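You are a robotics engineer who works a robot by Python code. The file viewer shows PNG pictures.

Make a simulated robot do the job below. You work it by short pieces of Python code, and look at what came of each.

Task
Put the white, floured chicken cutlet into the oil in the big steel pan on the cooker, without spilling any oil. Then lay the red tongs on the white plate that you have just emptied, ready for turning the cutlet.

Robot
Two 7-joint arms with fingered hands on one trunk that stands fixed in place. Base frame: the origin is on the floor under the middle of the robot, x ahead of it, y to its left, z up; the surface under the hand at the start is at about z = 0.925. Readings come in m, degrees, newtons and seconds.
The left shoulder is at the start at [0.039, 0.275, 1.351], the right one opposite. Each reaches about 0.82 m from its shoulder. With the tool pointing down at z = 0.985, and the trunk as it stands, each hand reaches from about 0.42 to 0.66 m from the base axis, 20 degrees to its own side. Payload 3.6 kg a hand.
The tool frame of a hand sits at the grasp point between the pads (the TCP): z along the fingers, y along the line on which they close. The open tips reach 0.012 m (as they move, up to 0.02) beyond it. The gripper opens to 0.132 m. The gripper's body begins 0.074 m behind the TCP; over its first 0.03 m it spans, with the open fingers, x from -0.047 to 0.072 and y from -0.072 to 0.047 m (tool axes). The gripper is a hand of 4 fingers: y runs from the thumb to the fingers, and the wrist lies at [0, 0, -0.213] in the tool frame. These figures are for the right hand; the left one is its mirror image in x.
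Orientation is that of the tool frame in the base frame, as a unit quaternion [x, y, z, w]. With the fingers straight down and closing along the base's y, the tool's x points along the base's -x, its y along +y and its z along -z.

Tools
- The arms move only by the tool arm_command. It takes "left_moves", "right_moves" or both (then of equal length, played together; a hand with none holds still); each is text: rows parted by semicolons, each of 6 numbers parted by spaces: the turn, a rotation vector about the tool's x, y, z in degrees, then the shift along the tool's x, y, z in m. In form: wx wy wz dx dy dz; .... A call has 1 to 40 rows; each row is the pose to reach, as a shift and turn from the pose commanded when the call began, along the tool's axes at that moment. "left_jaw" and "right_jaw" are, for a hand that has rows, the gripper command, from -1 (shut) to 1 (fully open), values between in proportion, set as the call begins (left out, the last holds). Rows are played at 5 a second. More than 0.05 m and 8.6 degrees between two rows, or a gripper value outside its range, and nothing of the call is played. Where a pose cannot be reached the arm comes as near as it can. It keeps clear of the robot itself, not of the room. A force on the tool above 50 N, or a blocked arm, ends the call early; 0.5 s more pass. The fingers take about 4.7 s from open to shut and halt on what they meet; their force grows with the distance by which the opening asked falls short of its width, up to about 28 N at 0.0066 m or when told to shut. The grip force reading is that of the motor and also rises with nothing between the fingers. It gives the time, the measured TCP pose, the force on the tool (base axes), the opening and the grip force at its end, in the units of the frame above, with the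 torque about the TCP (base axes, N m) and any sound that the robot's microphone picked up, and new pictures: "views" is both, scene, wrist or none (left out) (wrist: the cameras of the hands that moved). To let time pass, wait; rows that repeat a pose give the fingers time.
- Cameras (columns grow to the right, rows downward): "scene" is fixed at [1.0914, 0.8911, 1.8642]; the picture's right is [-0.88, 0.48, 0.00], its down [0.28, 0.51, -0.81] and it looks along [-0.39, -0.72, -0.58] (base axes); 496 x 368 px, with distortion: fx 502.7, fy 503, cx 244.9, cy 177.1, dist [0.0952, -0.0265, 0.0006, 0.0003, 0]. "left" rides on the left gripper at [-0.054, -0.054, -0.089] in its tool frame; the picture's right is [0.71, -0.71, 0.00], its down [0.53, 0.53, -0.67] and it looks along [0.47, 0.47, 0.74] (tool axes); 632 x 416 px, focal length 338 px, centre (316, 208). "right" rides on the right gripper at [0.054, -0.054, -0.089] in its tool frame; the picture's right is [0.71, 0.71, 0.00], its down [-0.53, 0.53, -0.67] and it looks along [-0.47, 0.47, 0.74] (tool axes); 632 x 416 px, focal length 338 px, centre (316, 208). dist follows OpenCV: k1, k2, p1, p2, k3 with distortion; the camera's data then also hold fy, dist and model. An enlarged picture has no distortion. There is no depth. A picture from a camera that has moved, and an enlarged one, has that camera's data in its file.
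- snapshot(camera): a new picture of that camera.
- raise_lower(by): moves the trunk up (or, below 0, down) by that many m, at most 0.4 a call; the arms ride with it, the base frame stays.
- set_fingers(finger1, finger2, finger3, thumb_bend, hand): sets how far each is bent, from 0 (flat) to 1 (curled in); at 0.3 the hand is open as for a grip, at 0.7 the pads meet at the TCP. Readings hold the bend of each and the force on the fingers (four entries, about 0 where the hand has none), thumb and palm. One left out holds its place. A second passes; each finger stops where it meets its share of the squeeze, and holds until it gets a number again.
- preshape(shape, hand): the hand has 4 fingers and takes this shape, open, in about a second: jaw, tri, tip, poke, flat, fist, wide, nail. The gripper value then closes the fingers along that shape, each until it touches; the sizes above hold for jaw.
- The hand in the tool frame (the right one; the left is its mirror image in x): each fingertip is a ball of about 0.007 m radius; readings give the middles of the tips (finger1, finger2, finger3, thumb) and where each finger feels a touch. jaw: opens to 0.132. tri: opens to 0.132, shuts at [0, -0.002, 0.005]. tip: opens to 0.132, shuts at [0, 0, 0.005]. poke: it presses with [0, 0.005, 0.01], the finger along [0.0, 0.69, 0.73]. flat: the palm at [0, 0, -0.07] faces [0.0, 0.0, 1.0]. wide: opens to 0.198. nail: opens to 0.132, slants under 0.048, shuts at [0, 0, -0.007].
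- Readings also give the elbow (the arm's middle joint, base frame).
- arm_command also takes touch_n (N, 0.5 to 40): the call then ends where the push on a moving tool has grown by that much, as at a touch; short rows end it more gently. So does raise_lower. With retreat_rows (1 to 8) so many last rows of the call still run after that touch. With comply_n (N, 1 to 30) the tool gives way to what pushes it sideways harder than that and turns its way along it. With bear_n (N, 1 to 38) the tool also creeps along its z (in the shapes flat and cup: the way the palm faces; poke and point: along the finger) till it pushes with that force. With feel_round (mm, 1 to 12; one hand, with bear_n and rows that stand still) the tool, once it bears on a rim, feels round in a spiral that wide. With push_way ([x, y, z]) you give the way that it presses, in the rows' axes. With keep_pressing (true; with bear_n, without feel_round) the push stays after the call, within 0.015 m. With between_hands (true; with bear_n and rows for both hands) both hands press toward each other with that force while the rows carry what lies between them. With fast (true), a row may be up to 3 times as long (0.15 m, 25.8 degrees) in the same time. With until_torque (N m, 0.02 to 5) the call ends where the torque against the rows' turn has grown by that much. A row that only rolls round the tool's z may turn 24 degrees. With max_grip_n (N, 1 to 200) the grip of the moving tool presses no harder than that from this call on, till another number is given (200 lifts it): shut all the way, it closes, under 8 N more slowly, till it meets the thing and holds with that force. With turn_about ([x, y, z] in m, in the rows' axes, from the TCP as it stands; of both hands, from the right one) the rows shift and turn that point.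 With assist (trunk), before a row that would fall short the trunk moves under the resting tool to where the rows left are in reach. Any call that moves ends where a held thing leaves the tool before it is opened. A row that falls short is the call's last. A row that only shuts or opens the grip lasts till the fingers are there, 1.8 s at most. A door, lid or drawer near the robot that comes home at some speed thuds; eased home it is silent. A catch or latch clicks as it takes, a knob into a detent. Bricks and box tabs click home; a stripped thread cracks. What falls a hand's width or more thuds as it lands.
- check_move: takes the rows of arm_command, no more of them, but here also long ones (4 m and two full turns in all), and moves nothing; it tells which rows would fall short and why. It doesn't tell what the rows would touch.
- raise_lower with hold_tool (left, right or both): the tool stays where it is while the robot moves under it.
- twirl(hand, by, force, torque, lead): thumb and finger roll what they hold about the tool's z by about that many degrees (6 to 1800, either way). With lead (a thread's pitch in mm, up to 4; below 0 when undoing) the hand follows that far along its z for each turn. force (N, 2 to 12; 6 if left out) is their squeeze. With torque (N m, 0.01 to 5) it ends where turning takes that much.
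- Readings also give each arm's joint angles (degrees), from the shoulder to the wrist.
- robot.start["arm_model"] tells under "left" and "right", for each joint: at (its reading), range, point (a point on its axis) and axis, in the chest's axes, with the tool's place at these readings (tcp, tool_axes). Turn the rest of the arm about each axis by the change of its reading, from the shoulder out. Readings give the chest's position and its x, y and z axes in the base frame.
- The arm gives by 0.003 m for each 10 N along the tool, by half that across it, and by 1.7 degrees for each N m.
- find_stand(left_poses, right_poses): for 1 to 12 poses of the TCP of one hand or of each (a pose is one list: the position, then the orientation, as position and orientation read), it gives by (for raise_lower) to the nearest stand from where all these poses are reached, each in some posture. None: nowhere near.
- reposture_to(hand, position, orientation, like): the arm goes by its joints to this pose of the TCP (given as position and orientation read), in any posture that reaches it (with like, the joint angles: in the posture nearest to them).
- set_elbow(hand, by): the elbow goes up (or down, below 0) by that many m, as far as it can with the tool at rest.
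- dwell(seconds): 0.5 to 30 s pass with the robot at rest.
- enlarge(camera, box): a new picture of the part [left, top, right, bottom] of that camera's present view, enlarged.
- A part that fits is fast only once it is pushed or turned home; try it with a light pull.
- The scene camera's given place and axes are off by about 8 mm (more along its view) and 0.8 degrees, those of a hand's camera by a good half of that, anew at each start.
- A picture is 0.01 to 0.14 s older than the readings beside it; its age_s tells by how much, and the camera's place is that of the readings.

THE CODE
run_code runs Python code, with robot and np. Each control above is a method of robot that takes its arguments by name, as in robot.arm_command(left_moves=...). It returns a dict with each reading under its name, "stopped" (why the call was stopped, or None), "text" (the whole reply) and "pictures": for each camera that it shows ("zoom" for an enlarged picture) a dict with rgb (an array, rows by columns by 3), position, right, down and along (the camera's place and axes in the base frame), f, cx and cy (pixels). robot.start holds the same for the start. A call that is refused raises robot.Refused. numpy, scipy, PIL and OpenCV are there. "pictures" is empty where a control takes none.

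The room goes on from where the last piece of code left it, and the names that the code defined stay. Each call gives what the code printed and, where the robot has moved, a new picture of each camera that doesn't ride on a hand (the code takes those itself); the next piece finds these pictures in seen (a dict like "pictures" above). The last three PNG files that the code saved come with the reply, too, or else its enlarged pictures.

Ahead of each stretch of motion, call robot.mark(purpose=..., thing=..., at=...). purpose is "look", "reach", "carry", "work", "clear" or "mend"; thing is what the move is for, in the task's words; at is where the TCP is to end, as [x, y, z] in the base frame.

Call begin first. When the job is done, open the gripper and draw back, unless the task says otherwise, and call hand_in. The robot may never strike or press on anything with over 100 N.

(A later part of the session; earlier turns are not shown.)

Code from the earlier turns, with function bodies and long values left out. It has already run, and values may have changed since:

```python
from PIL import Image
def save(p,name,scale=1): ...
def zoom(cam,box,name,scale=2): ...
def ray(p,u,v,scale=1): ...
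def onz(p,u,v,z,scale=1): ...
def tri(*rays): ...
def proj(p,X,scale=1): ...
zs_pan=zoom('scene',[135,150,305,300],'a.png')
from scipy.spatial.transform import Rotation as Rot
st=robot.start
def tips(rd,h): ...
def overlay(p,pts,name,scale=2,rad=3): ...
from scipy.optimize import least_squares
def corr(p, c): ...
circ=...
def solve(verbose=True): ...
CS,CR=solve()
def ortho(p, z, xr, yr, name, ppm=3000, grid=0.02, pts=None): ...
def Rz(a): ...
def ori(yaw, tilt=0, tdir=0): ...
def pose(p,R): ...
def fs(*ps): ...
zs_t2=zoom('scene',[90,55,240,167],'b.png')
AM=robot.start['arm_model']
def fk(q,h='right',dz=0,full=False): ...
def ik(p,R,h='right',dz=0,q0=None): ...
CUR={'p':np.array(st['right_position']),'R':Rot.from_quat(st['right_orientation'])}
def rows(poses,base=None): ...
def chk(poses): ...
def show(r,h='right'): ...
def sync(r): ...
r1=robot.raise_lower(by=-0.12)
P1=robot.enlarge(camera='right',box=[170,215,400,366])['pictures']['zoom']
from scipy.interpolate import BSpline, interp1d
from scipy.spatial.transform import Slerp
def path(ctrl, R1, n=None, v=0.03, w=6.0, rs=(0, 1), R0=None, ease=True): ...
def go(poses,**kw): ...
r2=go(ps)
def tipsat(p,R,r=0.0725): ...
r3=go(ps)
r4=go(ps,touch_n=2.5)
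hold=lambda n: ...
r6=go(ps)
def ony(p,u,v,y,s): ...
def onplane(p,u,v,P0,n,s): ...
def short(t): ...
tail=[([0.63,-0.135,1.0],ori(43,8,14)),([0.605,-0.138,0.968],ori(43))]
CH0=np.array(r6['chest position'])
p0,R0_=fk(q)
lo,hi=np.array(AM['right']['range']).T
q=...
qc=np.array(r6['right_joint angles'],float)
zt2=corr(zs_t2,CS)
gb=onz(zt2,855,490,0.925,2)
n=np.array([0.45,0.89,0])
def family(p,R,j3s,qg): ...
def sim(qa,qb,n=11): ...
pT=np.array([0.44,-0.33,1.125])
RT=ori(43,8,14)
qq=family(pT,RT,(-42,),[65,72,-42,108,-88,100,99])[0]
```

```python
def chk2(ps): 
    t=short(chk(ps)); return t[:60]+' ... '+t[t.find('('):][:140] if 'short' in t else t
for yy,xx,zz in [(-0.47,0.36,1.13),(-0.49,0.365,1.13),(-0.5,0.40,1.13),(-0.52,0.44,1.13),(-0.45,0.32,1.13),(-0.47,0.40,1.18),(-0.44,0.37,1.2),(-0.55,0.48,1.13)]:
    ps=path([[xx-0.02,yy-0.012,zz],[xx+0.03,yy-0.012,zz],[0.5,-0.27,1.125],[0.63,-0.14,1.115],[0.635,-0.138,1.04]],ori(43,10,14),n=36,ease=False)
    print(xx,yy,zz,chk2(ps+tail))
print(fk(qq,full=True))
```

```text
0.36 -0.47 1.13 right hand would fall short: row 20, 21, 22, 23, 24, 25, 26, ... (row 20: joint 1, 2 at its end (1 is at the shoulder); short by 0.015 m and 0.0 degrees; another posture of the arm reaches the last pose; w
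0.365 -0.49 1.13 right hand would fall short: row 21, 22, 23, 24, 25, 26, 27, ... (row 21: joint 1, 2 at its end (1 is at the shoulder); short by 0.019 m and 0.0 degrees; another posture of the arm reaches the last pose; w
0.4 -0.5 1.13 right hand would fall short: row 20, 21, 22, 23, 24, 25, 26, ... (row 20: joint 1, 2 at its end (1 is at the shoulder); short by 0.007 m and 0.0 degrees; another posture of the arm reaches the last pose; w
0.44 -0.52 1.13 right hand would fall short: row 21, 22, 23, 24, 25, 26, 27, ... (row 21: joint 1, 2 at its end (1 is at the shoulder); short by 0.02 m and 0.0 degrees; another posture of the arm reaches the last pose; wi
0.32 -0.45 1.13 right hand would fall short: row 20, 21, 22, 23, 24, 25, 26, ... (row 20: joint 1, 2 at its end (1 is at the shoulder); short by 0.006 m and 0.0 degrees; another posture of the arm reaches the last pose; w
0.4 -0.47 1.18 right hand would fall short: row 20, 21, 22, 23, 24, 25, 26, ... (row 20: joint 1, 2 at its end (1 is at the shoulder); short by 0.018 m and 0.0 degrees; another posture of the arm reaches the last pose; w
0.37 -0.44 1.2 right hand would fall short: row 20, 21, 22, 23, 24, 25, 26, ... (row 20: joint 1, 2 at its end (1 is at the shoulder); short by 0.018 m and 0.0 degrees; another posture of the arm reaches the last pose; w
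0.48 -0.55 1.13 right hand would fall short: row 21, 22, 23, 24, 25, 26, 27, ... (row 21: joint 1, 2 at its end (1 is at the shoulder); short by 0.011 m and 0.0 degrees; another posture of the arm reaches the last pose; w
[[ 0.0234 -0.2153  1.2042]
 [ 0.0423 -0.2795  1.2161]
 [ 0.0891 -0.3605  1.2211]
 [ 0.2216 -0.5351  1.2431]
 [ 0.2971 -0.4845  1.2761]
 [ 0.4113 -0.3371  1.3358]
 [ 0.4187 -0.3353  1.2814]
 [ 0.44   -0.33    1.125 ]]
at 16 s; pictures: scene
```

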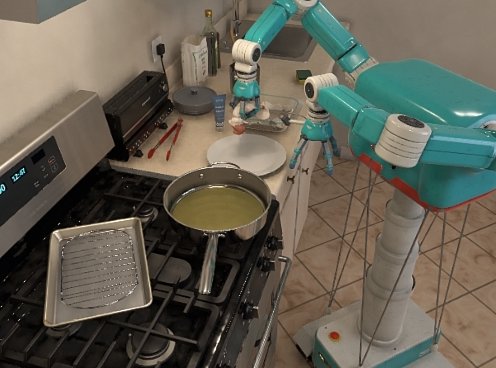

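```python
cands=[]
for p,R in [([0.44,-0.33,1.125],ori(43,8,14)),([0.44,-0.33,1.125],ori(43,15,14)),([0.47,-0.30,1.13],ori(43,10,14)),([0.42,-0.36,1.125],ori(43,10,14)),([0.48,-0.36,1.13],ori(43,10,14))]:
    for qq in family(np.array(p),R,(-60,-75,-50),[75,72,-55,108,-84,95,99]):
        s=sim(qc,qq,21)
        if np.all((qq>lo+5)&(qq<hi-5)) and s[:,1].min()>-0.51 and s[:,2].min()>1.09: cands.append((p,R,qq,s))
print(len(cands))
r7=None
for p,R,qq,s in cands:
    print(p,qq.round(),s[:,1].min().round(3),s[:,3].max().round(),end=' ')
    try:
        r7=robot.reposture_to(hand='right',position=p,orientation=R.as_quat().tolist(),like=qq.tolist()); break
    except robot.Refused as e: print(e)
if r7:
    show(r7); sync(r7)
    ps=path([[0.54,-0.22,1.125],[0.63,-0.14,1.115],[0.635,-0.138,1.04]],ori(43,10,14),n=16); print(short(chk(ps+tail)))
    zs_h=zoom('scene',[170,75,305,176],'b.png')
```

```text
15
[0.44, -0.33, 1.125] [ 81.  80. -60. 111. -80.  92.  97.] -0.486 13.0 it found no way there; nothing moved
[0.44, -0.33, 1.125] [ 92.  83. -75. 111. -76.  86.  95.] -0.488 15.0 it found no way there; nothing moved
[0.44, -0.33, 1.125] [ 74.  78. -50. 110. -82.  97.  97.] -0.486 12.0 it found no way there; nothing moved
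[0.44, -0.33, 1.125] [ 80.  85. -60. 116. -82.  84.  98.] -0.481 16.0 it found no way there; nothing moved
[0.44, -0.33, 1.125] [ 92.  87. -75. 117. -80.  79.  97.] -0.483 17.0 it found no way there; nothing moved
[0.44, -0.33, 1.125] [ 72.  83. -50. 116. -85.  89.  99.] -0.479 15.0 it found no way there; nothing moved
[0.47, -0.3, 1.13] [ 83.  73. -60. 106. -83.  92.  99.] -0.493 16.0 it found no way there; nothing moved
[0.47, -0.3, 1.13] [ 94.  76. -75. 106. -78.  85.  97.] -0.492 18.0 it found no way there; nothing moved
[0.47, -0.3, 1.13] [ 76.  70. -50. 105. -86.  98.  99.] -0.494 15.0 it found no way there; nothing moved
[0.42, -0.36, 1.125] [ 79.  89. -60. 115. -78.  88.  93.] -0.482 12.0 it found no way there; nothing moved
[0.42, -0.36, 1.125] [ 91.  91. -75. 116. -76.  83.  92.] -0.486 14.0 it found no way there; nothing moved
[0.42, -0.36, 1.125] [ 71.  87. -50. 115. -80.  92.  94.] -0.481 12.0 it found no way there; nothing moved
[0.48, -0.36, 1.13] [ 80.  79. -60. 101. -82.  91.  88.] -0.508 15.0 it found no way there; nothing moved
[0.48, -0.36, 1.13] [ 91.  81. -75. 101. -78.  85.  87.] -0.508 16.0 it found no way there; nothing moved
[0.48, -0.36, 1.13] [ 74.  76. -50. 101. -85.  96.  88.] -0.509 14.0 it found no way there; nothing moved
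at 16 s; pictures: scene
```

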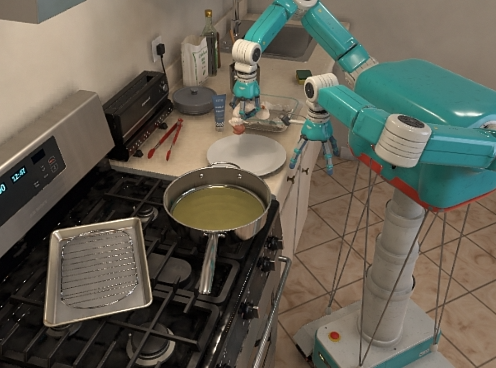

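```python
cands=[]
for p,R in [([0.42,-0.36,1.16],ori(43,8,14)),([0.40,-0.38,1.125],ori(43)),([0.39,-0.385,1.16],ori(43)),([0.42,-0.36,1.20],ori(43,8,14)),([0.39,-0.385,1.21],ori(43)),([0.39,-0.42,1.125],ori(43)),([0.38,-0.45,1.14],ori(43))]:
    for qq in family(np.array(p),R,(-50,-70),[70,85,-50,112,-75,100,91]):
        s=sim(qc,qq,21)
        if np.all((qq>lo+5)&(qq<hi-5)) and s[:,1].min()>-0.51 and s[:,2].min()>1.09: cands.append((p,R,qq,s))
print(len(cands))
r7=None
for p,R,qq,s in cands:
    print(p,qq.round(),s[:,1].min().round(3),s[:,3].max().round(),end=' ')
    try:
        r7=robot.reposture_to(hand='right',position=p,orientation=R.as_quat().tolist(),like=qq.tolist()); break
    except robot.Refused as e: print(e)
if r7:
    show(r7); sync(r7)
    ps=path([[0.54,-0.22,1.125],[0.63,-0.14,1.115],[0.635,-0.138,1.04]],ori(43,10,14),n=16); print(short(chk(ps+tail)))
    zs_h=zoom('scene',[170,55,305,156],'b.png')
```

```text
13
[0.42, -0.36, 1.16] [ 77.  85. -50. 111. -76.  98.  93.] -0.481 12.0 it found no way there; nothing moved
[0.42, -0.36, 1.16] [ 92.  89. -70. 111. -73.  91.  91.] -0.485 14.0 it found no way there; nothing moved
[0.4, -0.38, 1.125] [ 71.  85. -50. 110. -76. 101.  91.] -0.487 8.0 it found no way there; nothing moved
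[0.4, -0.38, 1.125] [ 87.  89. -70. 111. -72.  94.  89.] -0.49 10.0 it found no way there; nothing moved
[0.39, -0.385, 1.16] [ 76.  87. -50. 110. -72. 105.  91.] -0.483 8.0 it found no way there; nothing moved
[0.39, -0.385, 1.16] [ 92.  91. -70. 110. -69.  98.  88.] -0.487 10.0 it found no way there; nothing moved
[0.42, -0.36, 1.2] [ 83.  84. -50. 107. -74. 103.  93.] -0.482 13.0 it found no way there; nothing moved
[0.42, -0.36, 1.2] [ 98.  88. -70. 107. -70.  96.  90.] -0.486 15.0 it found no way there; nothing moved
[0.39, -0.385, 1.21] [ 99.  89. -70. 105. -66. 105.  88.] -0.488 12.0 it found no way there; nothing moved
[0.39, -0.42, 1.125] [ 69.  92. -50. 110. -75. 100.  84.] -0.495 6.0 it found no way there; nothing moved
[0.39, -0.42, 1.125] [ 85.  95. -70. 110. -72.  94.  82.] -0.5 7.0 it found no way there; nothing moved
[0.38, -0.45, 1.14] [ 69.  97. -50. 108. -73. 100.  78.] -0.503 6.0 it found no way there; nothing moved
[0.38, -0.45, 1.14] [ 85.  99. -70. 108. -71.  96.  77.] -0.509 6.0 it found no way there; nothing moved
at 16 s; pictures: scene
```

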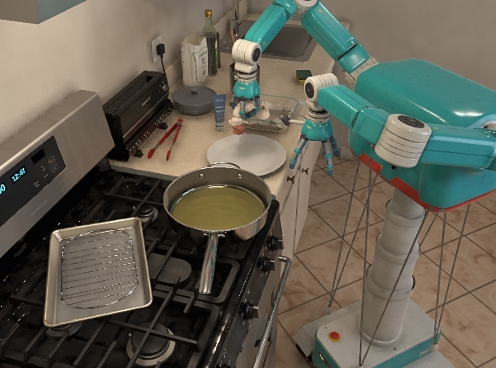

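```python
def wrist(q): return fk(q,full=True)[5]
W=[];Q=[]
for j1 in (-40,-20,0,20):
  for j3 in np.arange(-60,61,4):
    for j4 in np.arange(40,135,3):
        q=[j1,107.2,j3,j4,-70,80,80]; W.append(wrist(q));Q.append(q)
W=np.array(W);Q=np.array(Q)
w0=wrist(qc); d=np.linalg.norm(W-w0,axis=1); print(w0,W[d.argmin()],Q[d.argmin()],d.min())
m=(np.abs(W[:,2]-1.335)<0.004)
print(np.c_[W[m],Q[m][:,:4]][np.argsort(W[m][:,0])][::4])
for xx,yy,zz in [(0.30,-0.45,1.15),(0.27,-0.42,1.17),(0.28,-0.48,1.15),(0.33,-0.52,1.16),(0.36,-0.55,1.18),(0.25,-0.47,1.15)]:
    ps=path([[xx,yy,zz],[xx,yy,zz],[0.45,-0.32,1.125],[0.63,-0.14,1.115],[0.635,-0.138,1.04]],ori(43,10,14),n=36,ease=False)
    print(xx,yy,zz,chk2(ps+tail))
```

```text
[ 0.3903 -0.3847  1.3139] [ 0.3098 -0.4328  1.3097] [ 20.  107.2  -8.  124.  -70.   80.   80. ] 0.09389512680127135
[[  0.2001  -0.8204   1.3312 -40.     107.2     28.      40.    ]
 [  0.2323  -0.801    1.3314 -20.     107.2     12.      46.    ]
 [  0.2602  -0.7656   1.3371 -40.     107.2     36.      55.    ]
 [  0.2697  -0.7546   1.3329 -40.     107.2     36.      58.    ]
 [  0.2775  -0.3987   1.3326   0.     107.2     20.     130.    ]
 [  0.2855  -0.426    1.3318 -40.     107.2     56.     124.    ]
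 [  0.3005  -0.727    1.3378   0.     107.2      0.      64.    ]
 [  0.3074  -0.7266   1.3388  20.     107.2    -20.      64.    ]
 [  0.3127  -0.4838   1.3341 -40.     107.2     52.     112.    ]
 [  0.324   -0.6545   1.3387 -20.     107.2     24.      79.    ]
 [  0.3279  -0.6404   1.3345 -20.     107.2     24.      82.    ]
 [  0.3338  -0.562    1.3339 -20.     107.2     28.      97.    ]
 [  0.3407  -0.5768   1.3371   0.     107.2      8.      94.    ]
 [  0.3476  -0.562    1.3337  20.     107.2    -12.      97.    ]]
0.3 -0.45 1.15 right hand would fall short: row 21, 22, 23, 24, 25, 26, 27, ... (row 21: joint 1, 2 at its end (1 is at the shoulder); short by 0.011 m and 0.0 degrees; another posture of the arm reaches the last pose; w
0.27 -0.42 1.17 right hand would fall short: row 22, 23, 24, 25, 26, 27, 28, ... (row 22: joint 1, 2 at its end (1 is at the shoulder); short by 0.016 m and 0.0 degrees; another posture of the arm reaches the last pose; w
0.28 -0.48 1.15 right hand would fall short: row 23, 24, 25, 26, 27, 28, 29, ... (row 23: joint 1, 2 at its end (1 is at the shoulder); short by 0.02 m and 0.0 degrees; another posture of the arm reaches the last pose; wi
0.33 -0.52 1.16 right hand would fall short: row 23, 24, 25, 26, 27, 28, 29, ... (row 23: joint 1, 2 at its end (1 is at the shoulder); short by 0.019 m and 0.0 degrees; another posture of the arm reaches the last pose; w
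0.36 -0.55 1.18 right hand would fall short: row 23, 24, 25, 26, 27, 28, 29, ... (row 23: joint 1, 2 at its end (1 is at the shoulder); short by 0.005 m and 0.0 degrees; another posture of the arm reaches the last pose; w
0.25 -0.47 1.15 right hand would fall short: row 23, 24, 25, 26, 27, 28, 29, ... (row 23: joint 1, 2 at its end (1 is at the shoulder); short by 0.007 m and 0.0 degrees; another posture of the arm reaches the last pose; w
at 16 s; pictures: scene
```

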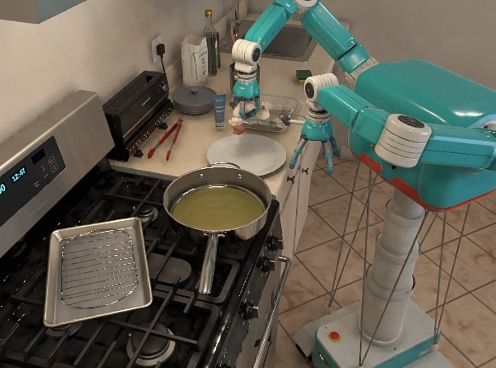

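```python
def jac(q):
    p,R=fk(q);J=np.zeros((6,7))
    for i in range(7):
        e=np.zeros(7);e[i]=1e-3;p2,R2_=fk(q+e);J[:3,i]=(p2-p)/1e-3;J[3:,i]=(R2_*R.inv()).as_rotvec()/1e-3*0.3
    return J
def track(q,p,R,n=6):
    for _ in range(n):
        a,b=fk(q);e=np.r_[p-a,(R*b.inv()).as_rotvec()*0.3];q=q+np.linalg.pinv(jac(q))@e
    return q
RS=ori(43,18,28)
for w in ([0.30,-0.435,1.32],[0.31,-0.43,1.32],[0.315,-0.425,1.32]):
    pS=np.array(w)+RS.apply([0,0,0.213]); print('TCP',pS)
    q=qc.copy()
    for p,R in path([pS],RS,n=10): q=track(q,p,R)
    prev=None
    for k in range(40):
        if k%4==0: print('  ',q.round(),fk(q,full=True)[3].round(3))
        nv=np.linalg.svd(jac(q))[2][-1]
        if fk(q+nv,full=True)[3][2]>fk(q,full=True)[3][2]: nv=-nv
        q=track(q+nv*4,pS,RS,3)
```

```text
TCP [ 0.3581 -0.4041  1.1174]
   [-21. 108.  34. 122. -71.  72.  82.] [ 0.048 -0.577  1.309]
   [ -9. 107.  23. 123. -71.  73.  83.] [ 0.05  -0.579  1.303]
   [  2. 104.  14. 124. -73.  77.  84.] [ 0.054 -0.584  1.287]
   [ 11.  96.  10. 124. -77.  85.  86.] [ 0.067 -0.591  1.249]
   [ 16.  87.  11. 125. -81.  95.  88.] [ 0.086 -0.591  1.203]
   [ 21.  77.  13. 125. -86. 106.  89.] [ 0.11  -0.582  1.158]
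   [ 25.  67.  16. 125. -90. 117.  90.] [ 0.138 -0.564  1.118]
   [ 29.  57.  19. 125. -95. 127.  89.] [ 0.167 -0.539  1.085]
   [  33.   48.   23.  126. -101.  138.   87.] [ 0.196 -0.507  1.06 ]
   [  37.   40.   27.  126. -108.  147.   83.] [ 0.223 -0.472  1.043]
TCP [ 0.3681 -0.3991  1.1174]
   [-23. 112.  34. 121. -69.  69.  82.] [ 0.056 -0.569  1.326]
   [-34. 112.  45. 120. -69.  69.  82.] [ 0.057 -0.57   1.324]
   [-45. 112.  56. 120. -70.  69.  82.] [ 0.057 -0.57   1.323]
   [-57. 112.  67. 119. -71.  70.  82.] [ 0.057 -0.57   1.322]
   [-68. 112.  78. 119. -72.  70.  82.] [ 0.057 -0.571  1.321]
   [-80. 112.  90. 119. -73.  70.  82.] [ 0.057 -0.571  1.32 ]
   [-91. 112. 101. 119. -74.  70.  82.] [ 0.057 -0.571  1.319]
   [-102.  112.  112.  119.  -74.   71.   82.] [ 0.057 -0.571  1.318]
   [-114.  112.  123.  120.  -75.   71.   82.] [ 0.058 -0.572  1.317]
   [-125.  112.  134.  120.  -76.   71.   82.] [ 0.058 -0.572  1.316]
TCP [ 0.3731 -0.3941  1.1174]
   [-24. 115.  33. 120. -68.  67.  82.] [ 0.062 -0.564  1.336]
   [-35. 114.  45. 120. -69.  68.  82.] [ 0.063 -0.566  1.331]
   [-46. 113.  56. 119. -70.  68.  82.] [ 0.063 -0.567  1.327]
   [-57. 113.  68. 119. -71.  69.  82.] [ 0.063 -0.568  1.325]
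   [-68. 113.  79. 118. -72.  70.  83.] [ 0.064 -0.569  1.323]
   [-80. 113.  90. 118. -73.  70.  83.] [ 0.064 -0.569  1.321]
   [-91. 113. 101. 118. -74.  71.  83.] [ 0.064 -0.57   1.319]
   [-102.  113.  113.  119.  -75.   71.   83.] [ 0.065 -0.57   1.317]
   [-114.  113.  124.  119.  -76.   72.   83.] [ 0.065 -0.571  1.314]
   [-125.  114.  135.  120.  -77.   72.   84.] [ 0.066 -0.572  1.311]
at 16 s; pictures: none, as the robot has not moved
```

```python
def descend(q,p,R,N=45):
    cross=None
    for k in range(N):
        nv=np.linalg.svd(jac(q))[2][-1]
        if fk(q+nv,full=True)[3][2]>fk(q,full=True)[3][2]: nv=-nv
        q=track(q+nv*4,p,R,2)
        if cross is None and q[1]<107.2: cross=q[0]
        if q[1]<88: break
    return cross,q
for x in (0.303,0.295,0.288,0.28,0.273,0.265):
    pS=np.array([x,-0.435,1.32])+RS.apply([0,0,0.213])
    q=qc.copy()
    for p,R in path([pS],RS,n=6): 
        f=lambda y:np.concatenate([(fk(y)[0]-p)*1000,np.degrees((fk(y)[1]*R.inv()).as_rotvec())*5,[(y[1]-128)*0.5],(y-q)*0.002])
        q=least_squares(f,q).x
    c,q2=descend(q,pS,RS); print(x,pS,q.round(),c,q2.round(),fk(q2,full=True)[3])
```

```text
0.303 [ 0.3611 -0.4041  1.1174] [  9. 128.  -8. 124. -55.  54.  72.] None [ 129.  112. -120.  127.  -75.   71.   82.] [ 0.0502 -0.5759  1.3173]
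0.295 [ 0.3531 -0.4041  1.1174] [ 14. 128. -13. 125. -56.  54.  72.] None [ 138.  114. -128.  128.  -76.   73.   82.] [ 0.0435 -0.5778  1.3097]
0.288 [ 0.3461 -0.4041  1.1174] [ 19. 128. -17. 127. -56.  54.  72.] None [ 145.  116. -133.  129.  -77.   75.   83.] [ 0.0382 -0.5798  1.3003]
0.28 [ 0.3381 -0.4041  1.1174] [ 24. 128. -22. 129. -57.  54.  72.] None [ 151.  119. -138.  130.  -79.   78.   84.] [ 0.0331 -0.5821  1.2861]
0.273 [ 0.3311 -0.4041  1.1174] [ 29. 128. -26. 130. -57.  55.  73.] None [ 157.  122. -142.  131.  -80.   81.   84.] [ 0.03   -0.5839  1.2697]
0.265 [ 0.3231 -0.4041  1.1174] [ 35. 128. -31. 132. -58.  56.  73.] None [ 164.  126. -146.  132.  -82.   86.   85.] [ 0.029  -0.585   1.2453]
at 16 s; pictures: none, as the robot has not moved
```

```python
def swivel(q):
    P=fk(q,full=True); S=np.array([0.039,-0.275,1.351])-np.array(st['chest position'])+CH0; a=P[5]-S;a/=np.linalg.norm(a)
    e=P[3]-S;e-=a*(e@a);up=np.array([0,0,1.])-a*a[2];up/=np.linalg.norm(up)
    return np.degrees(np.arctan2(e@np.cross(a,up),e@up))
recs=[st,r1,r2,r3,r4,r6]
for a,b in zip(recs[:-1],recs[1:]):
    qa=np.array(a['right_joint angles'],float);qb=np.array(b['right_joint angles'],float)
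    pa,Ra=fk(qa);pb,Rb=fk(qb);sl=Slerp([0,1],Rot.concatenate([Ra,Rb]));q=qa.copy()
    for u in np.linspace(0,1,20): q=track(q,pa+(pb-pa)*u,sl(u),2)
    print(qb,q.round(),round(swivel(qa)),round(swivel(qb)),round(swivel(q)))
end=[([0.5,-0.27,1.125],ori(43,10,14)),([0.63,-0.14,1.1],ori(43,10,14))]+tail
for name,w in [('back-down',[([0.26,-0.44,1.12],ori(43)),([0.26,-0.44,1.02],ori(43)),([0.38,-0.38,1.02],ori(43))]),
 ('tilt',[([0.34,-0.41,1.12],ori(43,20,28)),([0.34,-0.41,1.04],ori(43,20,28)),([0.40,-0.36,1.04],ori(43,20,28))]),
 ('tilt2',[([0.33,-0.42,1.12],ori(43,28,28)),([0.33,-0.42,1.05],ori(43,28,28)),([0.40,-0.36,1.05],ori(43,28,28))]),
 ('far',[([0.2,-0.48,1.15],ori(43)),([0.2,-0.48,1.0],ori(43)),([0.38,-0.38,1.0],ori(43))]),
 ('out',[([0.5,-0.45,1.12],ori(43)),([0.58,-0.42,1.10],ori(43))]),
 ]:
    print(name,chk2(w+end))
```

```text
[ 28.  136.6 -15.1 128.  -44.7  78.3 113.9] [ 35. 127. -16. 128. -50.  86. 121.] 72 60 71
[-44.  137.7  25.5 113.6 -60.8  51.6  79.3] [-42. 139.  23. 114. -59.  50.  78.] 60 46 44
[-53.9 144.5  27.8 111.1 -61.2  42.8  78.1] [-54. 144.  28. 111. -62.  43.  78.] 46 39 40
[-56.5 146.1  27.8 110.4 -61.6  40.1  78.6] [-57. 146.  28. 110. -62.  40.  79.] 39 38 38
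[-37.  137.7  35.3 106.4 -53.2  69.   75.2] [-35. 139.  32. 107. -51.  67.  74.] 38 54 51
back-down every row is in reach
tilt every row is in reach
tilt2 every row is in reach
far right hand would fall short: row 4, 5, 6, 7 (row 4: joint 1, ... (row 4: joint 1, 2 at its end (1 is at the shoulder); short by 0.047 m and 2.0 degrees; another posture of the arm reaches the last pose; wi
out right hand would fall short: row 2, 3, 4, 5, 6 (row 2: joint ... (row 2: joint 1, 2 at its end (1 is at the shoulder); short by 0.087 m and 0.0 degrees; another posture of the arm reaches the last pose; wi
at 16 s; pictures: scene
```

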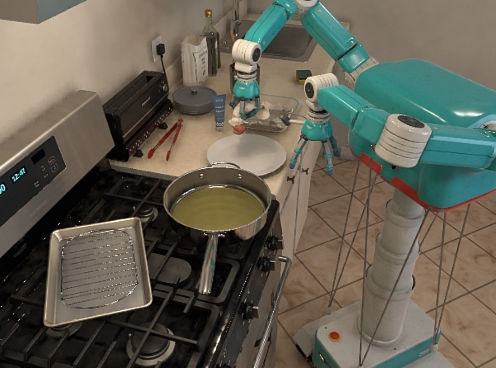

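```python
def path6(ctrl,n,ease=True,wr=0.2):
    # ctrl: list of (p,R); quadratic B-spline in position and rotation vector
    R0=CUR['R']; P=np.array([np.r_[CUR['p'],0,0,0]]+[np.r_[p,(R*R0.inv()).as_rotvec()*wr] for p,R in ctrl]); k=min(2,len(P)-1)
    kn=np.concatenate([np.zeros(k),np.linspace(0,1,len(P)-k+1),np.ones(k)])
    C=BSpline(kn,P,k)(np.linspace(0,1,600)); s=np.concatenate([[0],np.cumsum(np.linalg.norm(np.diff(C,axis=0),axis=1)+1e-9)])
    t=np.arange(1,n+1)/n; u=0.35*t+0.65*(3*t**2-2*t**3) if ease else t
    X=interp1d(s/s[-1],C,axis=0)(np.clip(u,0,1))
    return [(x[:3],Rot.from_rotvec(x[3:]/wr)*R0) for x in X]
def simq(ps,q):
    out=[];prev=(CUR['p'],CUR['R'])
    for p,R in ps:
        sl=Slerp([0,1],Rot.concatenate([prev[1],R]))
        for u in (0.5,1): q=track(q,prev[0]+(np.array(p)-prev[0])*u,sl(u),2)
        prev=(np.array(p),R);out.append(q)
    return np.array(out)
loops={}
for x,y,t,z1,z2 in [(0.34,-0.41,20,1.12,1.04),(0.34,-0.41,18,1.12,1.06),(0.33,-0.41,18,1.11,1.05),(0.32,-0.42,15,1.11,1.04),(0.32,-0.42,20,1.10,1.04),(0.35,-0.40,20,1.13,1.05)]:
    ps=path6([([x,y,z1],ori(43,t,28)),([x,y,z2],ori(43,t,28)),([0.40,-0.37,z2+0.01],ori(43,t-3,24)),([0.44,-0.33,1.12],ori(43,12,14))],24)
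    Q=simq(ps,qc); loops[(x,y,t,z1,z2)]=ps
    print((x,y,t,z1,z2),Q[-1].round(),'maxstep',np.abs(np.diff(Q,axis=0)).max().round(),'j4',Q[:,3].max().round(),'j6',Q[:,5].max().round(),chk2(ps+end))
```

```text
(0.34, -0.41, 20, 1.12, 1.04) [-35. 145.  36. 106. -52.  56.  80.] maxstep 9.0 j4 129.0 j6 74.0 every row is in reach
(0.34, -0.41, 18, 1.12, 1.06) [-36. 144.  37. 106. -53.  56.  81.] maxstep 7.0 j4 127.0 j6 75.0 every row is in reach
(0.33, -0.41, 18, 1.11, 1.05) [-36. 145.  37. 106. -52.  56.  80.] maxstep 8.0 j4 129.0 j6 76.0 every row is in reach
(0.32, -0.42, 15, 1.11, 1.04) [-35. 145.  36. 106. -52.  56.  80.] maxstep 9.0 j4 129.0 j6 80.0 every row is in reach
(0.32, -0.42, 20, 1.1, 1.04) [-34. 146.  34. 106. -51.  55.  79.] maxstep 10.0 j4 131.0 j6 79.0 every row is in reach
(0.35, -0.4, 20, 1.13, 1.05) [-36. 144.  38. 106. -53.  57.  81.] maxstep 7.0 j4 128.0 j6 71.0 every row is in reach
at 16 s; pictures: scene
```

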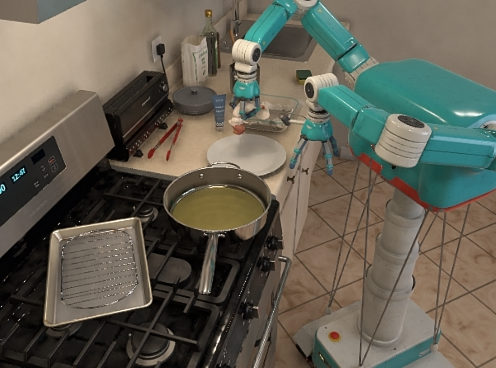

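```python
print('end only',chk2(end))
full={}
for x,y,t,z1,z2 in [(0.34,-0.41,20,1.12,1.04),(0.34,-0.41,18,1.12,1.06),(0.33,-0.41,18,1.11,1.05),(0.35,-0.40,18,1.10,1.07),(0.35,-0.405,16,1.10,1.09),(0.36,-0.40,15,1.10,1.08),(0.37,-0.39,15,1.10,1.08),(0.34,-0.41,18,1.10,1.10),(0.34,-0.41,12,1.10,1.08)]:
    ps=path6([([x,y,z1],ori(43,t,28)),([x,y,z2],ori(43,t,28)),([0.40,-0.37,z2+0.01],ori(43,t-2,24)),([0.47,-0.30,1.125],ori(43,12,14)),([0.62,-0.145,1.125],ori(43,10,14)),([0.635,-0.138,1.05],ori(43,10,14))],36)
    full[(x,y,t,z1,z2)]=ps
    print((x,y,t,z1,z2),chk2(ps),'|',chk2(ps+tail)[:30])
```

```text
end only right hand would fall short: row 1, 2, 3, 4 (row 1: joint 1, ... (row 1: joint 1, 2 at its end (1 is at the shoulder); short by 0.036 m and 2.0 degrees; another posture of the arm reaches the last pose; wi
(0.34, -0.41, 20, 1.12, 1.04) every row is in reach | every row is in reach
(0.34, -0.41, 18, 1.12, 1.06) every row is in reach | every row is in reach
(0.33, -0.41, 18, 1.11, 1.05) every row is in reach | every row is in reach
(0.35, -0.4, 18, 1.1, 1.07) every row is in reach | every row is in reach
(0.35, -0.405, 16, 1.1, 1.09) right hand would fall short: row 19, 20, 21, 22, 23, 24, 25, ... (row 19: joint 1, 2 at its end (1 is at the shoulder); short by 0.012 m and 0.0 degrees; another posture of the arm reaches the last pose; w | right hand would fall short: r
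(0.36, -0.4, 15, 1.1, 1.08) right hand would fall short: row 19, 20, 21, 22, 23, 24, 25, ... (row 19: joint 1, 2 at its end (1 is at the shoulder); short by 0.019 m and 0.0 degrees; another posture of the arm reaches the last pose; w | right hand would fall short: r
(0.37, -0.39, 15, 1.1, 1.08) right hand would fall short: row 18, 19, 20, 21, 22, 23, 24, ... (row 18: joint 1, 2 at its end (1 is at the shoulder); short by 0.01 m and 0.0 degrees; another posture of the arm reaches the last pose; wi | right hand would fall short: r
(0.34, -0.41, 18, 1.1, 1.1) every row is in reach | every row is in reach
(0.34, -0.41, 12, 1.1, 1.08) right hand would fall short: row 19, 20, 21, 22, 23, 24, 25, ... (row 19: joint 1, 2 at its end (1 is at the shoulder); short by 0.007 m and 0.0 degrees; another posture of the arm reaches the last pose; w | right hand would fall short: r
at 16 s; pictures: scene
```

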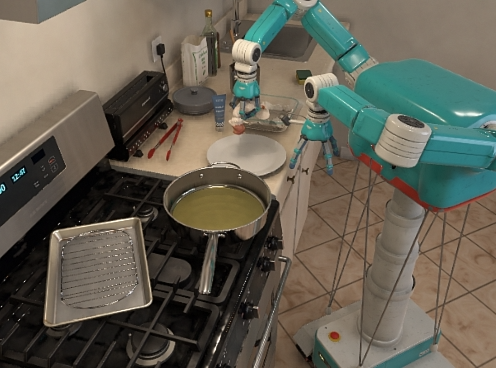

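```python
x,y,t,z1,z2=0.337,-0.41,18,1.105,1.07
ps=path6([([x,y,z1],ori(43,t,28)),([x,y,z2],ori(43,t,28)),([0.40,-0.37,z2+0.015],ori(43,t-2,24)),([0.47,-0.30,1.13],ori(43,12,14)),([0.60,-0.16,1.125],ori(43,10,14)),([0.63,-0.14,1.09],ori(43,10,14))],34)
c=chk2(ps); print(c, chk2(ps+tail))
if c.startswith('every'):
    robot.mark(purpose='carry',thing='floured chicken cutlet',at=[0.608,-0.138,0.968])
    r8=go(ps)
    R8=robot.snapshot(camera='right')['pictures']['right']; save(R8,'a.png',2)
    zs_h=zoom('scene',[130,105,310,239],'b.png')
```

```text
every row is in reach every row is in reach
stopped None t 24.0
  position [0.6295, -0.1402, 1.0876]
  orientation [-0.365, 0.927, -0.013, 0.084]
  ft_force [0.0, -0.2, -2.5]
  torque [0.02, -0.01, 0.01]
  grip_width 0.0215
  grip_force 12.3
  bend [0.71, 0.73, 0.71, 0.63]
  finger forces [0.0, 0.0, 0.0, 0.0, 0.0, 0.1]
  fingertips [[0.0075, 0.0001, 0.0011], [0.0007, 0.0048, -0.0015], [-0.0087, 0.0005, 0.0008], [-0.0002, -0.0173, 0.0039]]
  joint angles [90.4, 27.5, -59.7, 49.0, -101.2, 92.9, 85.2]
  elbow [0.356, -0.2999, 1.2455]
  chest [0.0042, 0.0005, 1.2042] left [0.3498, -0.0537, 1.1078]
b.png {'f': 1386.8, 'cx': 316.0, 'cy': 198.3} (369, 496, 3)
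at 24 s; pictures: scene, a.png, b.png
```

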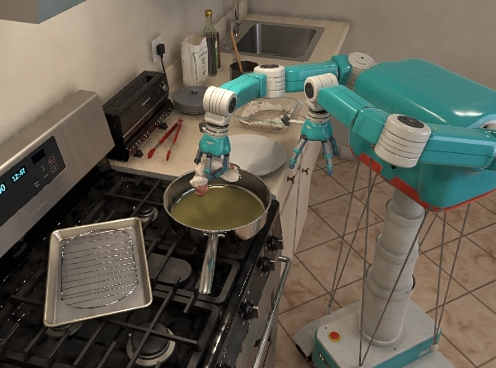

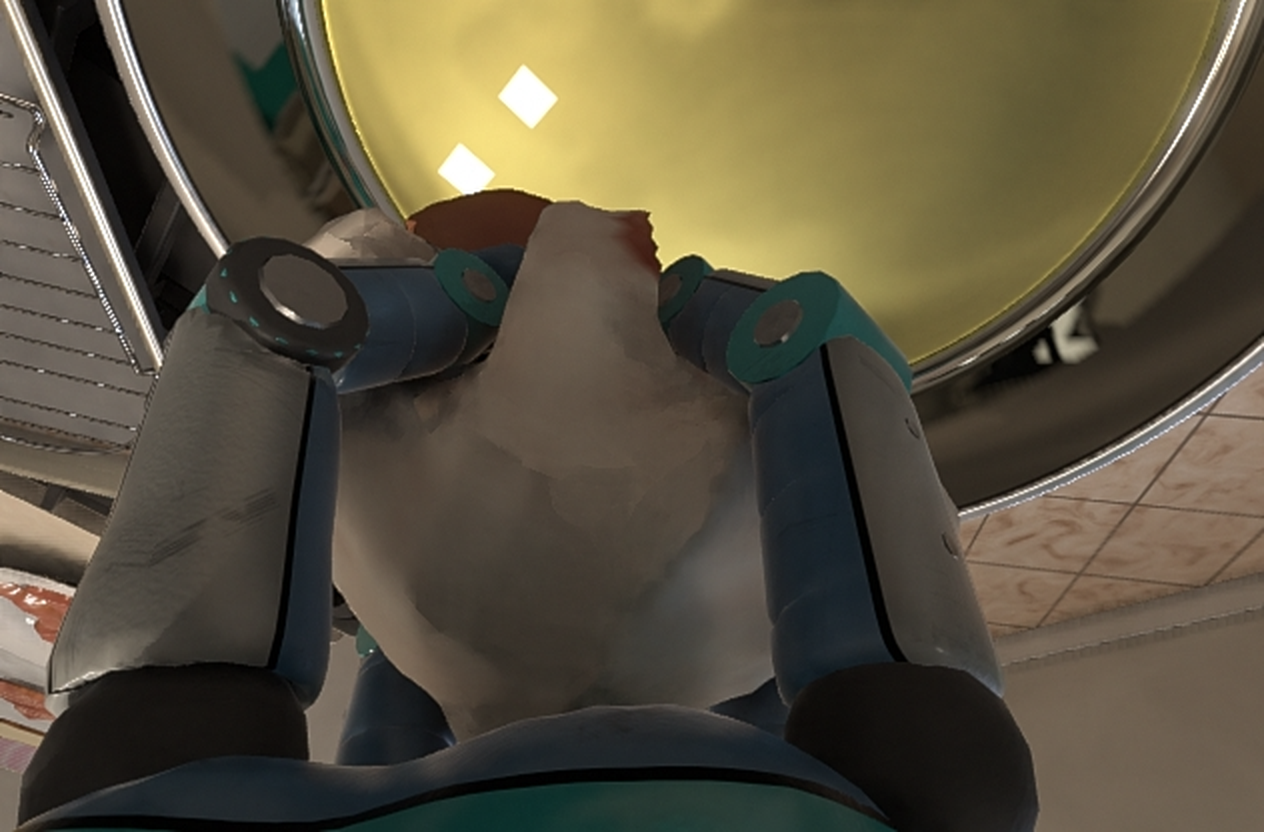

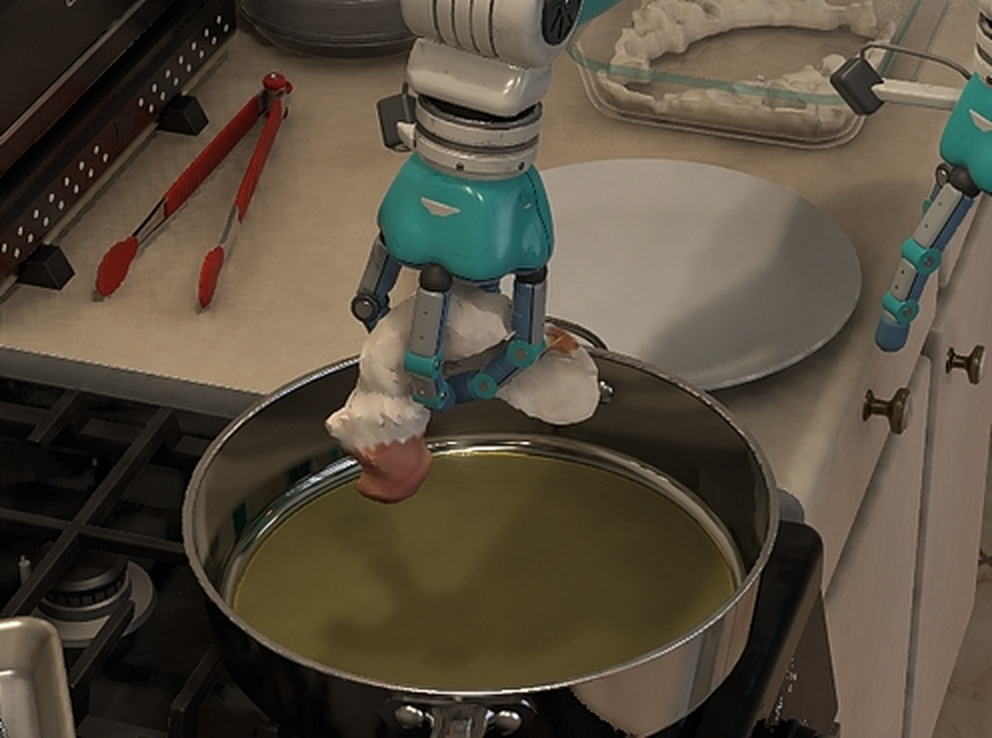

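```python
rc=corr(R8,CR); zc=corr(zs_h,CS)
print('red end',tri(ray(zc,392,498,2),ray(rc,490,205,2)))
circ['oil'][1].append(('r',R8,2,[(323,5),(347,105),(390,200),(1222,5),(1185,105),(1120,205),(1040,285),(925,358)]))
circ['oil'][1].append(('r',P1,2,[(600,690),(170,520),(985,525),(300,628),(850,635)]))
circ['pan'][1].append(('r',R8,2,[(108,5),(145,115),(220,245),(1260,350),(1130,440),(970,513)]))
circ['pan'][1].append(('r',P1,2,[(540,384),(1083,660),(200,435),(850,440),(1030,765)]))
for i,uv in enumerate([(571,195),(708,346),(400,414),(272,256)]):
    pass
CS,CR=solve()
```

```text
red end (array([ 0.6648, -0.1398,  1.0307]), [np.float64(0.0012555091645647114), np.float64(0.001255509164564582)])
s [ 0.0044  0.0007 -0.0162] [ 0.5952  0.129  -0.5255] r [ 0.0059  0.002  -0.0027] [-0.5367  0.8044  0.2741]
button [ 0.1697 -0.0492  0.237 ] [0.0022 0.0026 0.0048]
screw [ 0.1751 -0.0973  0.2291] [0.0021 0.0025 0.0046]
anchor [0.1767 0.1092 0.2609] [0.0025 0.0029 0.005 ]
spot [ 0.3254 -0.3699  0.9386] [0.0017 0.0019 0.0022]
redend [ 0.4435 -0.4093  0.9411] [0.0026 0.003  0.0032]
fold [ 0.4326 -0.3609  0.9306] [0.0029 0.003  0.0035]
tray [0.9062 0.1083 0.9644] [0.0036 0.0041 0.0035]
handle [ 0.3942 -0.0787  0.712 ] [0.0025 0.0028 0.0036]
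pan [ 0.615  -0.1374  1.0112  0.1515] [0.0011 0.0013 0.0009 0.0005]
oil [ 0.6137 -0.139   0.9438  0.1336] [0.0012 0.0015 0.0014 0.0008]
plate [ 0.382  -0.3969  0.9393  0.1388] [0.0014 0.0016 0.0014 0.0006]
[ 0.5  0.1 -1.2  0.7  0.2 -0.7  1.2  0.4 -0.5 -1.1  1.6  0.5  0.9 -0.5
  0.2 -0.  -1.   0.8 -0.4 -0.6 -0.6 -0.2  1.9 -0.1 -0.2 -0.1 -0.9  0.2
  1.8  0.1 -2.2  0.5  0.1 -0.  -0.1  0.  -0.1  0.   0.1 -0.  -0.2  0.
  0.2 -0.   0.5  0.1 -0.6  0.1 -0.1 -0.1  0.2 -0.1 -1.  -0.3  0.9 -0.2
 -0.1 -0.1  0.1 -0.  -0.   0.   0.  -0.   0.1 -0.1 -0.9  0.2  0.3  2.9
 -0.8 -0.6  0.6  0.1 -1.   0.3 -0.4 -0.4 -0.5  1.2  4.   0.6 -1.1 -0.
  0.3 -0.8  0.1 -0.5  0.   1.2 -1.   0.6  0.6 -2.9  0.1 -0.4  1.   1.8
 -2.2 -1.6  2.4 -0.1  0.1 -2.3  0.2  0.6  1.4 -0.1  0.8  0.9  0.6  0.5
  0.1 -1.8 -0.7 -0.3 -2.4 -0.5  0.1  1.1  0.3 -0.5 -0.9 -0.3 -0.  -0.
  0.1 -0.9  0.8  0.2  0.2  0.6 -0.3]
at 24 s; pictures: none, as the robot has not moved
```

```python
ps=path6([([0.648,-0.139,1.03],ori(43,11,14)),([0.648,-0.139,0.992],ori(43,11,14)),([0.607,-0.139,0.980],ori(43,3,14)),([0.606,-0.139,0.965],ori(43,2,14))],24)
c=chk2(ps); print(c)
if c.startswith('every'):
    robot.mark(purpose='carry',thing='floured chicken cutlet',at=[0.606,-0.139,0.965])
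    r9=go(ps,touch_n=5)
    R9=robot.snapshot(camera='right')['pictures']['right']; save(R9,'a.png',2)
    zs_h=zoom('scene',[145,135,295,247],'b.png')
```

```text
every row is in reach
stopped None t 30.8
  position [0.605, -0.1377, 0.9646]
  orientation [-0.369, 0.929, -0.003, 0.019]
  ft_force [-1.4, 0.9, 2.3]
  torque [0.03, -0.24, 0.06]
  grip_width 0.0199
  grip_force 11.8
  bend [0.71, 0.73, 0.71, 0.63]
  finger forces [0.0, 0.0, 0.0, 0.0, 0.0, 0.0]
  fingertips [[0.008, 0.0002, 0.002], [0.0007, 0.0048, -0.0015], [-0.0079, 0.0001, 0.0014], [0.0006, -0.0153, 0.004]]
  joint angles [80.7, 23.3, -64.0, 47.7, -102.0, 88.3, 85.2]
  elbow [0.3548, -0.2957, 1.1822]
  chest [0.003, -0.0003, 1.2041] left [0.3494, -0.0535, 1.108]
b.png {'f': 1658.5, 'cx': 329.6, 'cy': 138.7} (369, 496, 3)
at 31 s; pictures: scene, a.png, b.png
```

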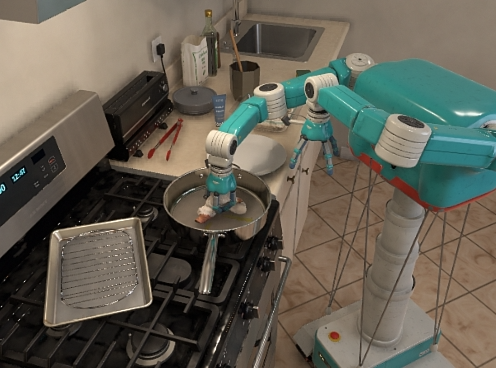

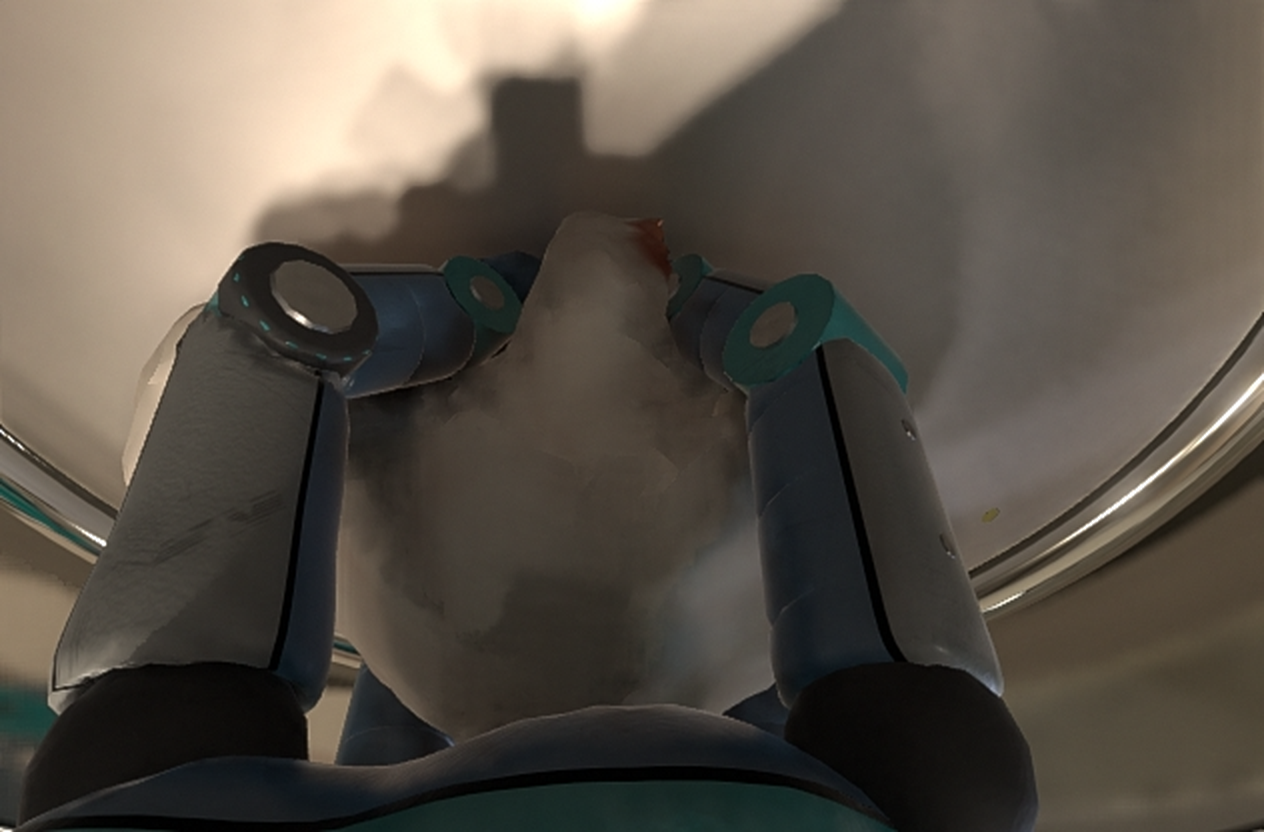

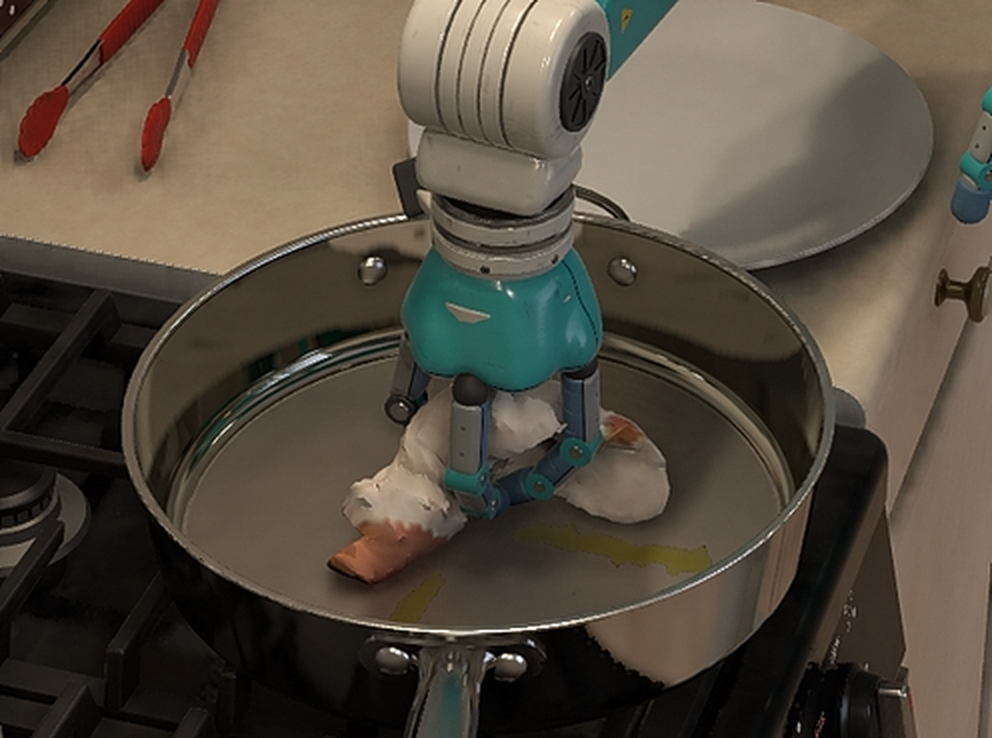

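```python
print(r9['text'])
zs_pan2=zoom('scene',[135,150,305,300],'a.png')
d=np.abs(zs_pan2['rgb'].astype(int)-zs_pan['rgb'].astype(int)).clip(0,85)*3
Image.fromarray(d.astype(np.uint8)).resize((992,738)).save('b.png')
S9=robot.snapshot(camera='scene')['pictures']['scene']; save(S9,'c.png',2.5)
```

```text
t: 30.8
left_position: [0.3494, -0.0535, 1.108]
left_orientation: [0.0, 1.0, 0.001, 0.0]
left_ft_force: [-0.5, 0.4, -0.6]
left_torque: [-0.01, -0.01, -0.01]
left_grip_width: 0.1321
left_grip_force: 0.0
left_shape: jaw
left_bend: [0.3, 0.3, 0.3, 0.3]
left_finger forces: [0.0, 0.0, 0.1, 0.0, 0.0, 0.0]
left_fingertips: [[-0.0732, -0.0001, 0.0048], [-0.0002, 0.0733, 0.0053], [0.0726, -0.0002, 0.0058], [0.0001, -0.0731, 0.0053]]
left_joint angles: [106.5, 20.1, -72.5, 91.9, -74.2, 90.0, 4.1]
left_elbow: [0.3428, 0.2343, 1.3172]
right_position: [0.605, -0.1377, 0.9646]
right_orientation: [-0.369, 0.929, -0.003, 0.019]
right_ft_force: [-1.4, 0.9, 2.3]
right_torque: [0.03, -0.24, 0.06]
right_grip_width: 0.0199
right_grip_force: 11.8
right_shape: jaw
right_bend: [0.71, 0.73, 0.71, 0.63]
right_finger forces: [0.0, 0.0, 0.0, 0.0, 0.0, 0.0]
right_fingertips: [[0.008, 0.0002, 0.002], [0.0007, 0.0048, -0.0015], [-0.0079, 0.0001, 0.0014], [0.0006, -0.0153, 0.004]]
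right_joint angles: [80.7, 23.3, -64.0, 47.7, -102.0, 88.3, 85.2]
right_elbow: [0.3548, -0.2957, 1.1822]
right joints allow a turn about the tool's z of: [90.0, -250.0]
trunk travel left (down, up): [-0.481, 0.195]
chest position: [0.003, -0.0003, 1.2041]
chest axes: [[0.9999, 0.0, -0.0142], [0.0, 1.0, 0.0], [0.0142, 0.0, 0.9999]]
a.png {'f': 1243.4, 'cx': 308.9, 'cy': 66.8} (369, 496, 3)
at 32 s; pictures: a.png, b.png, c.png
```

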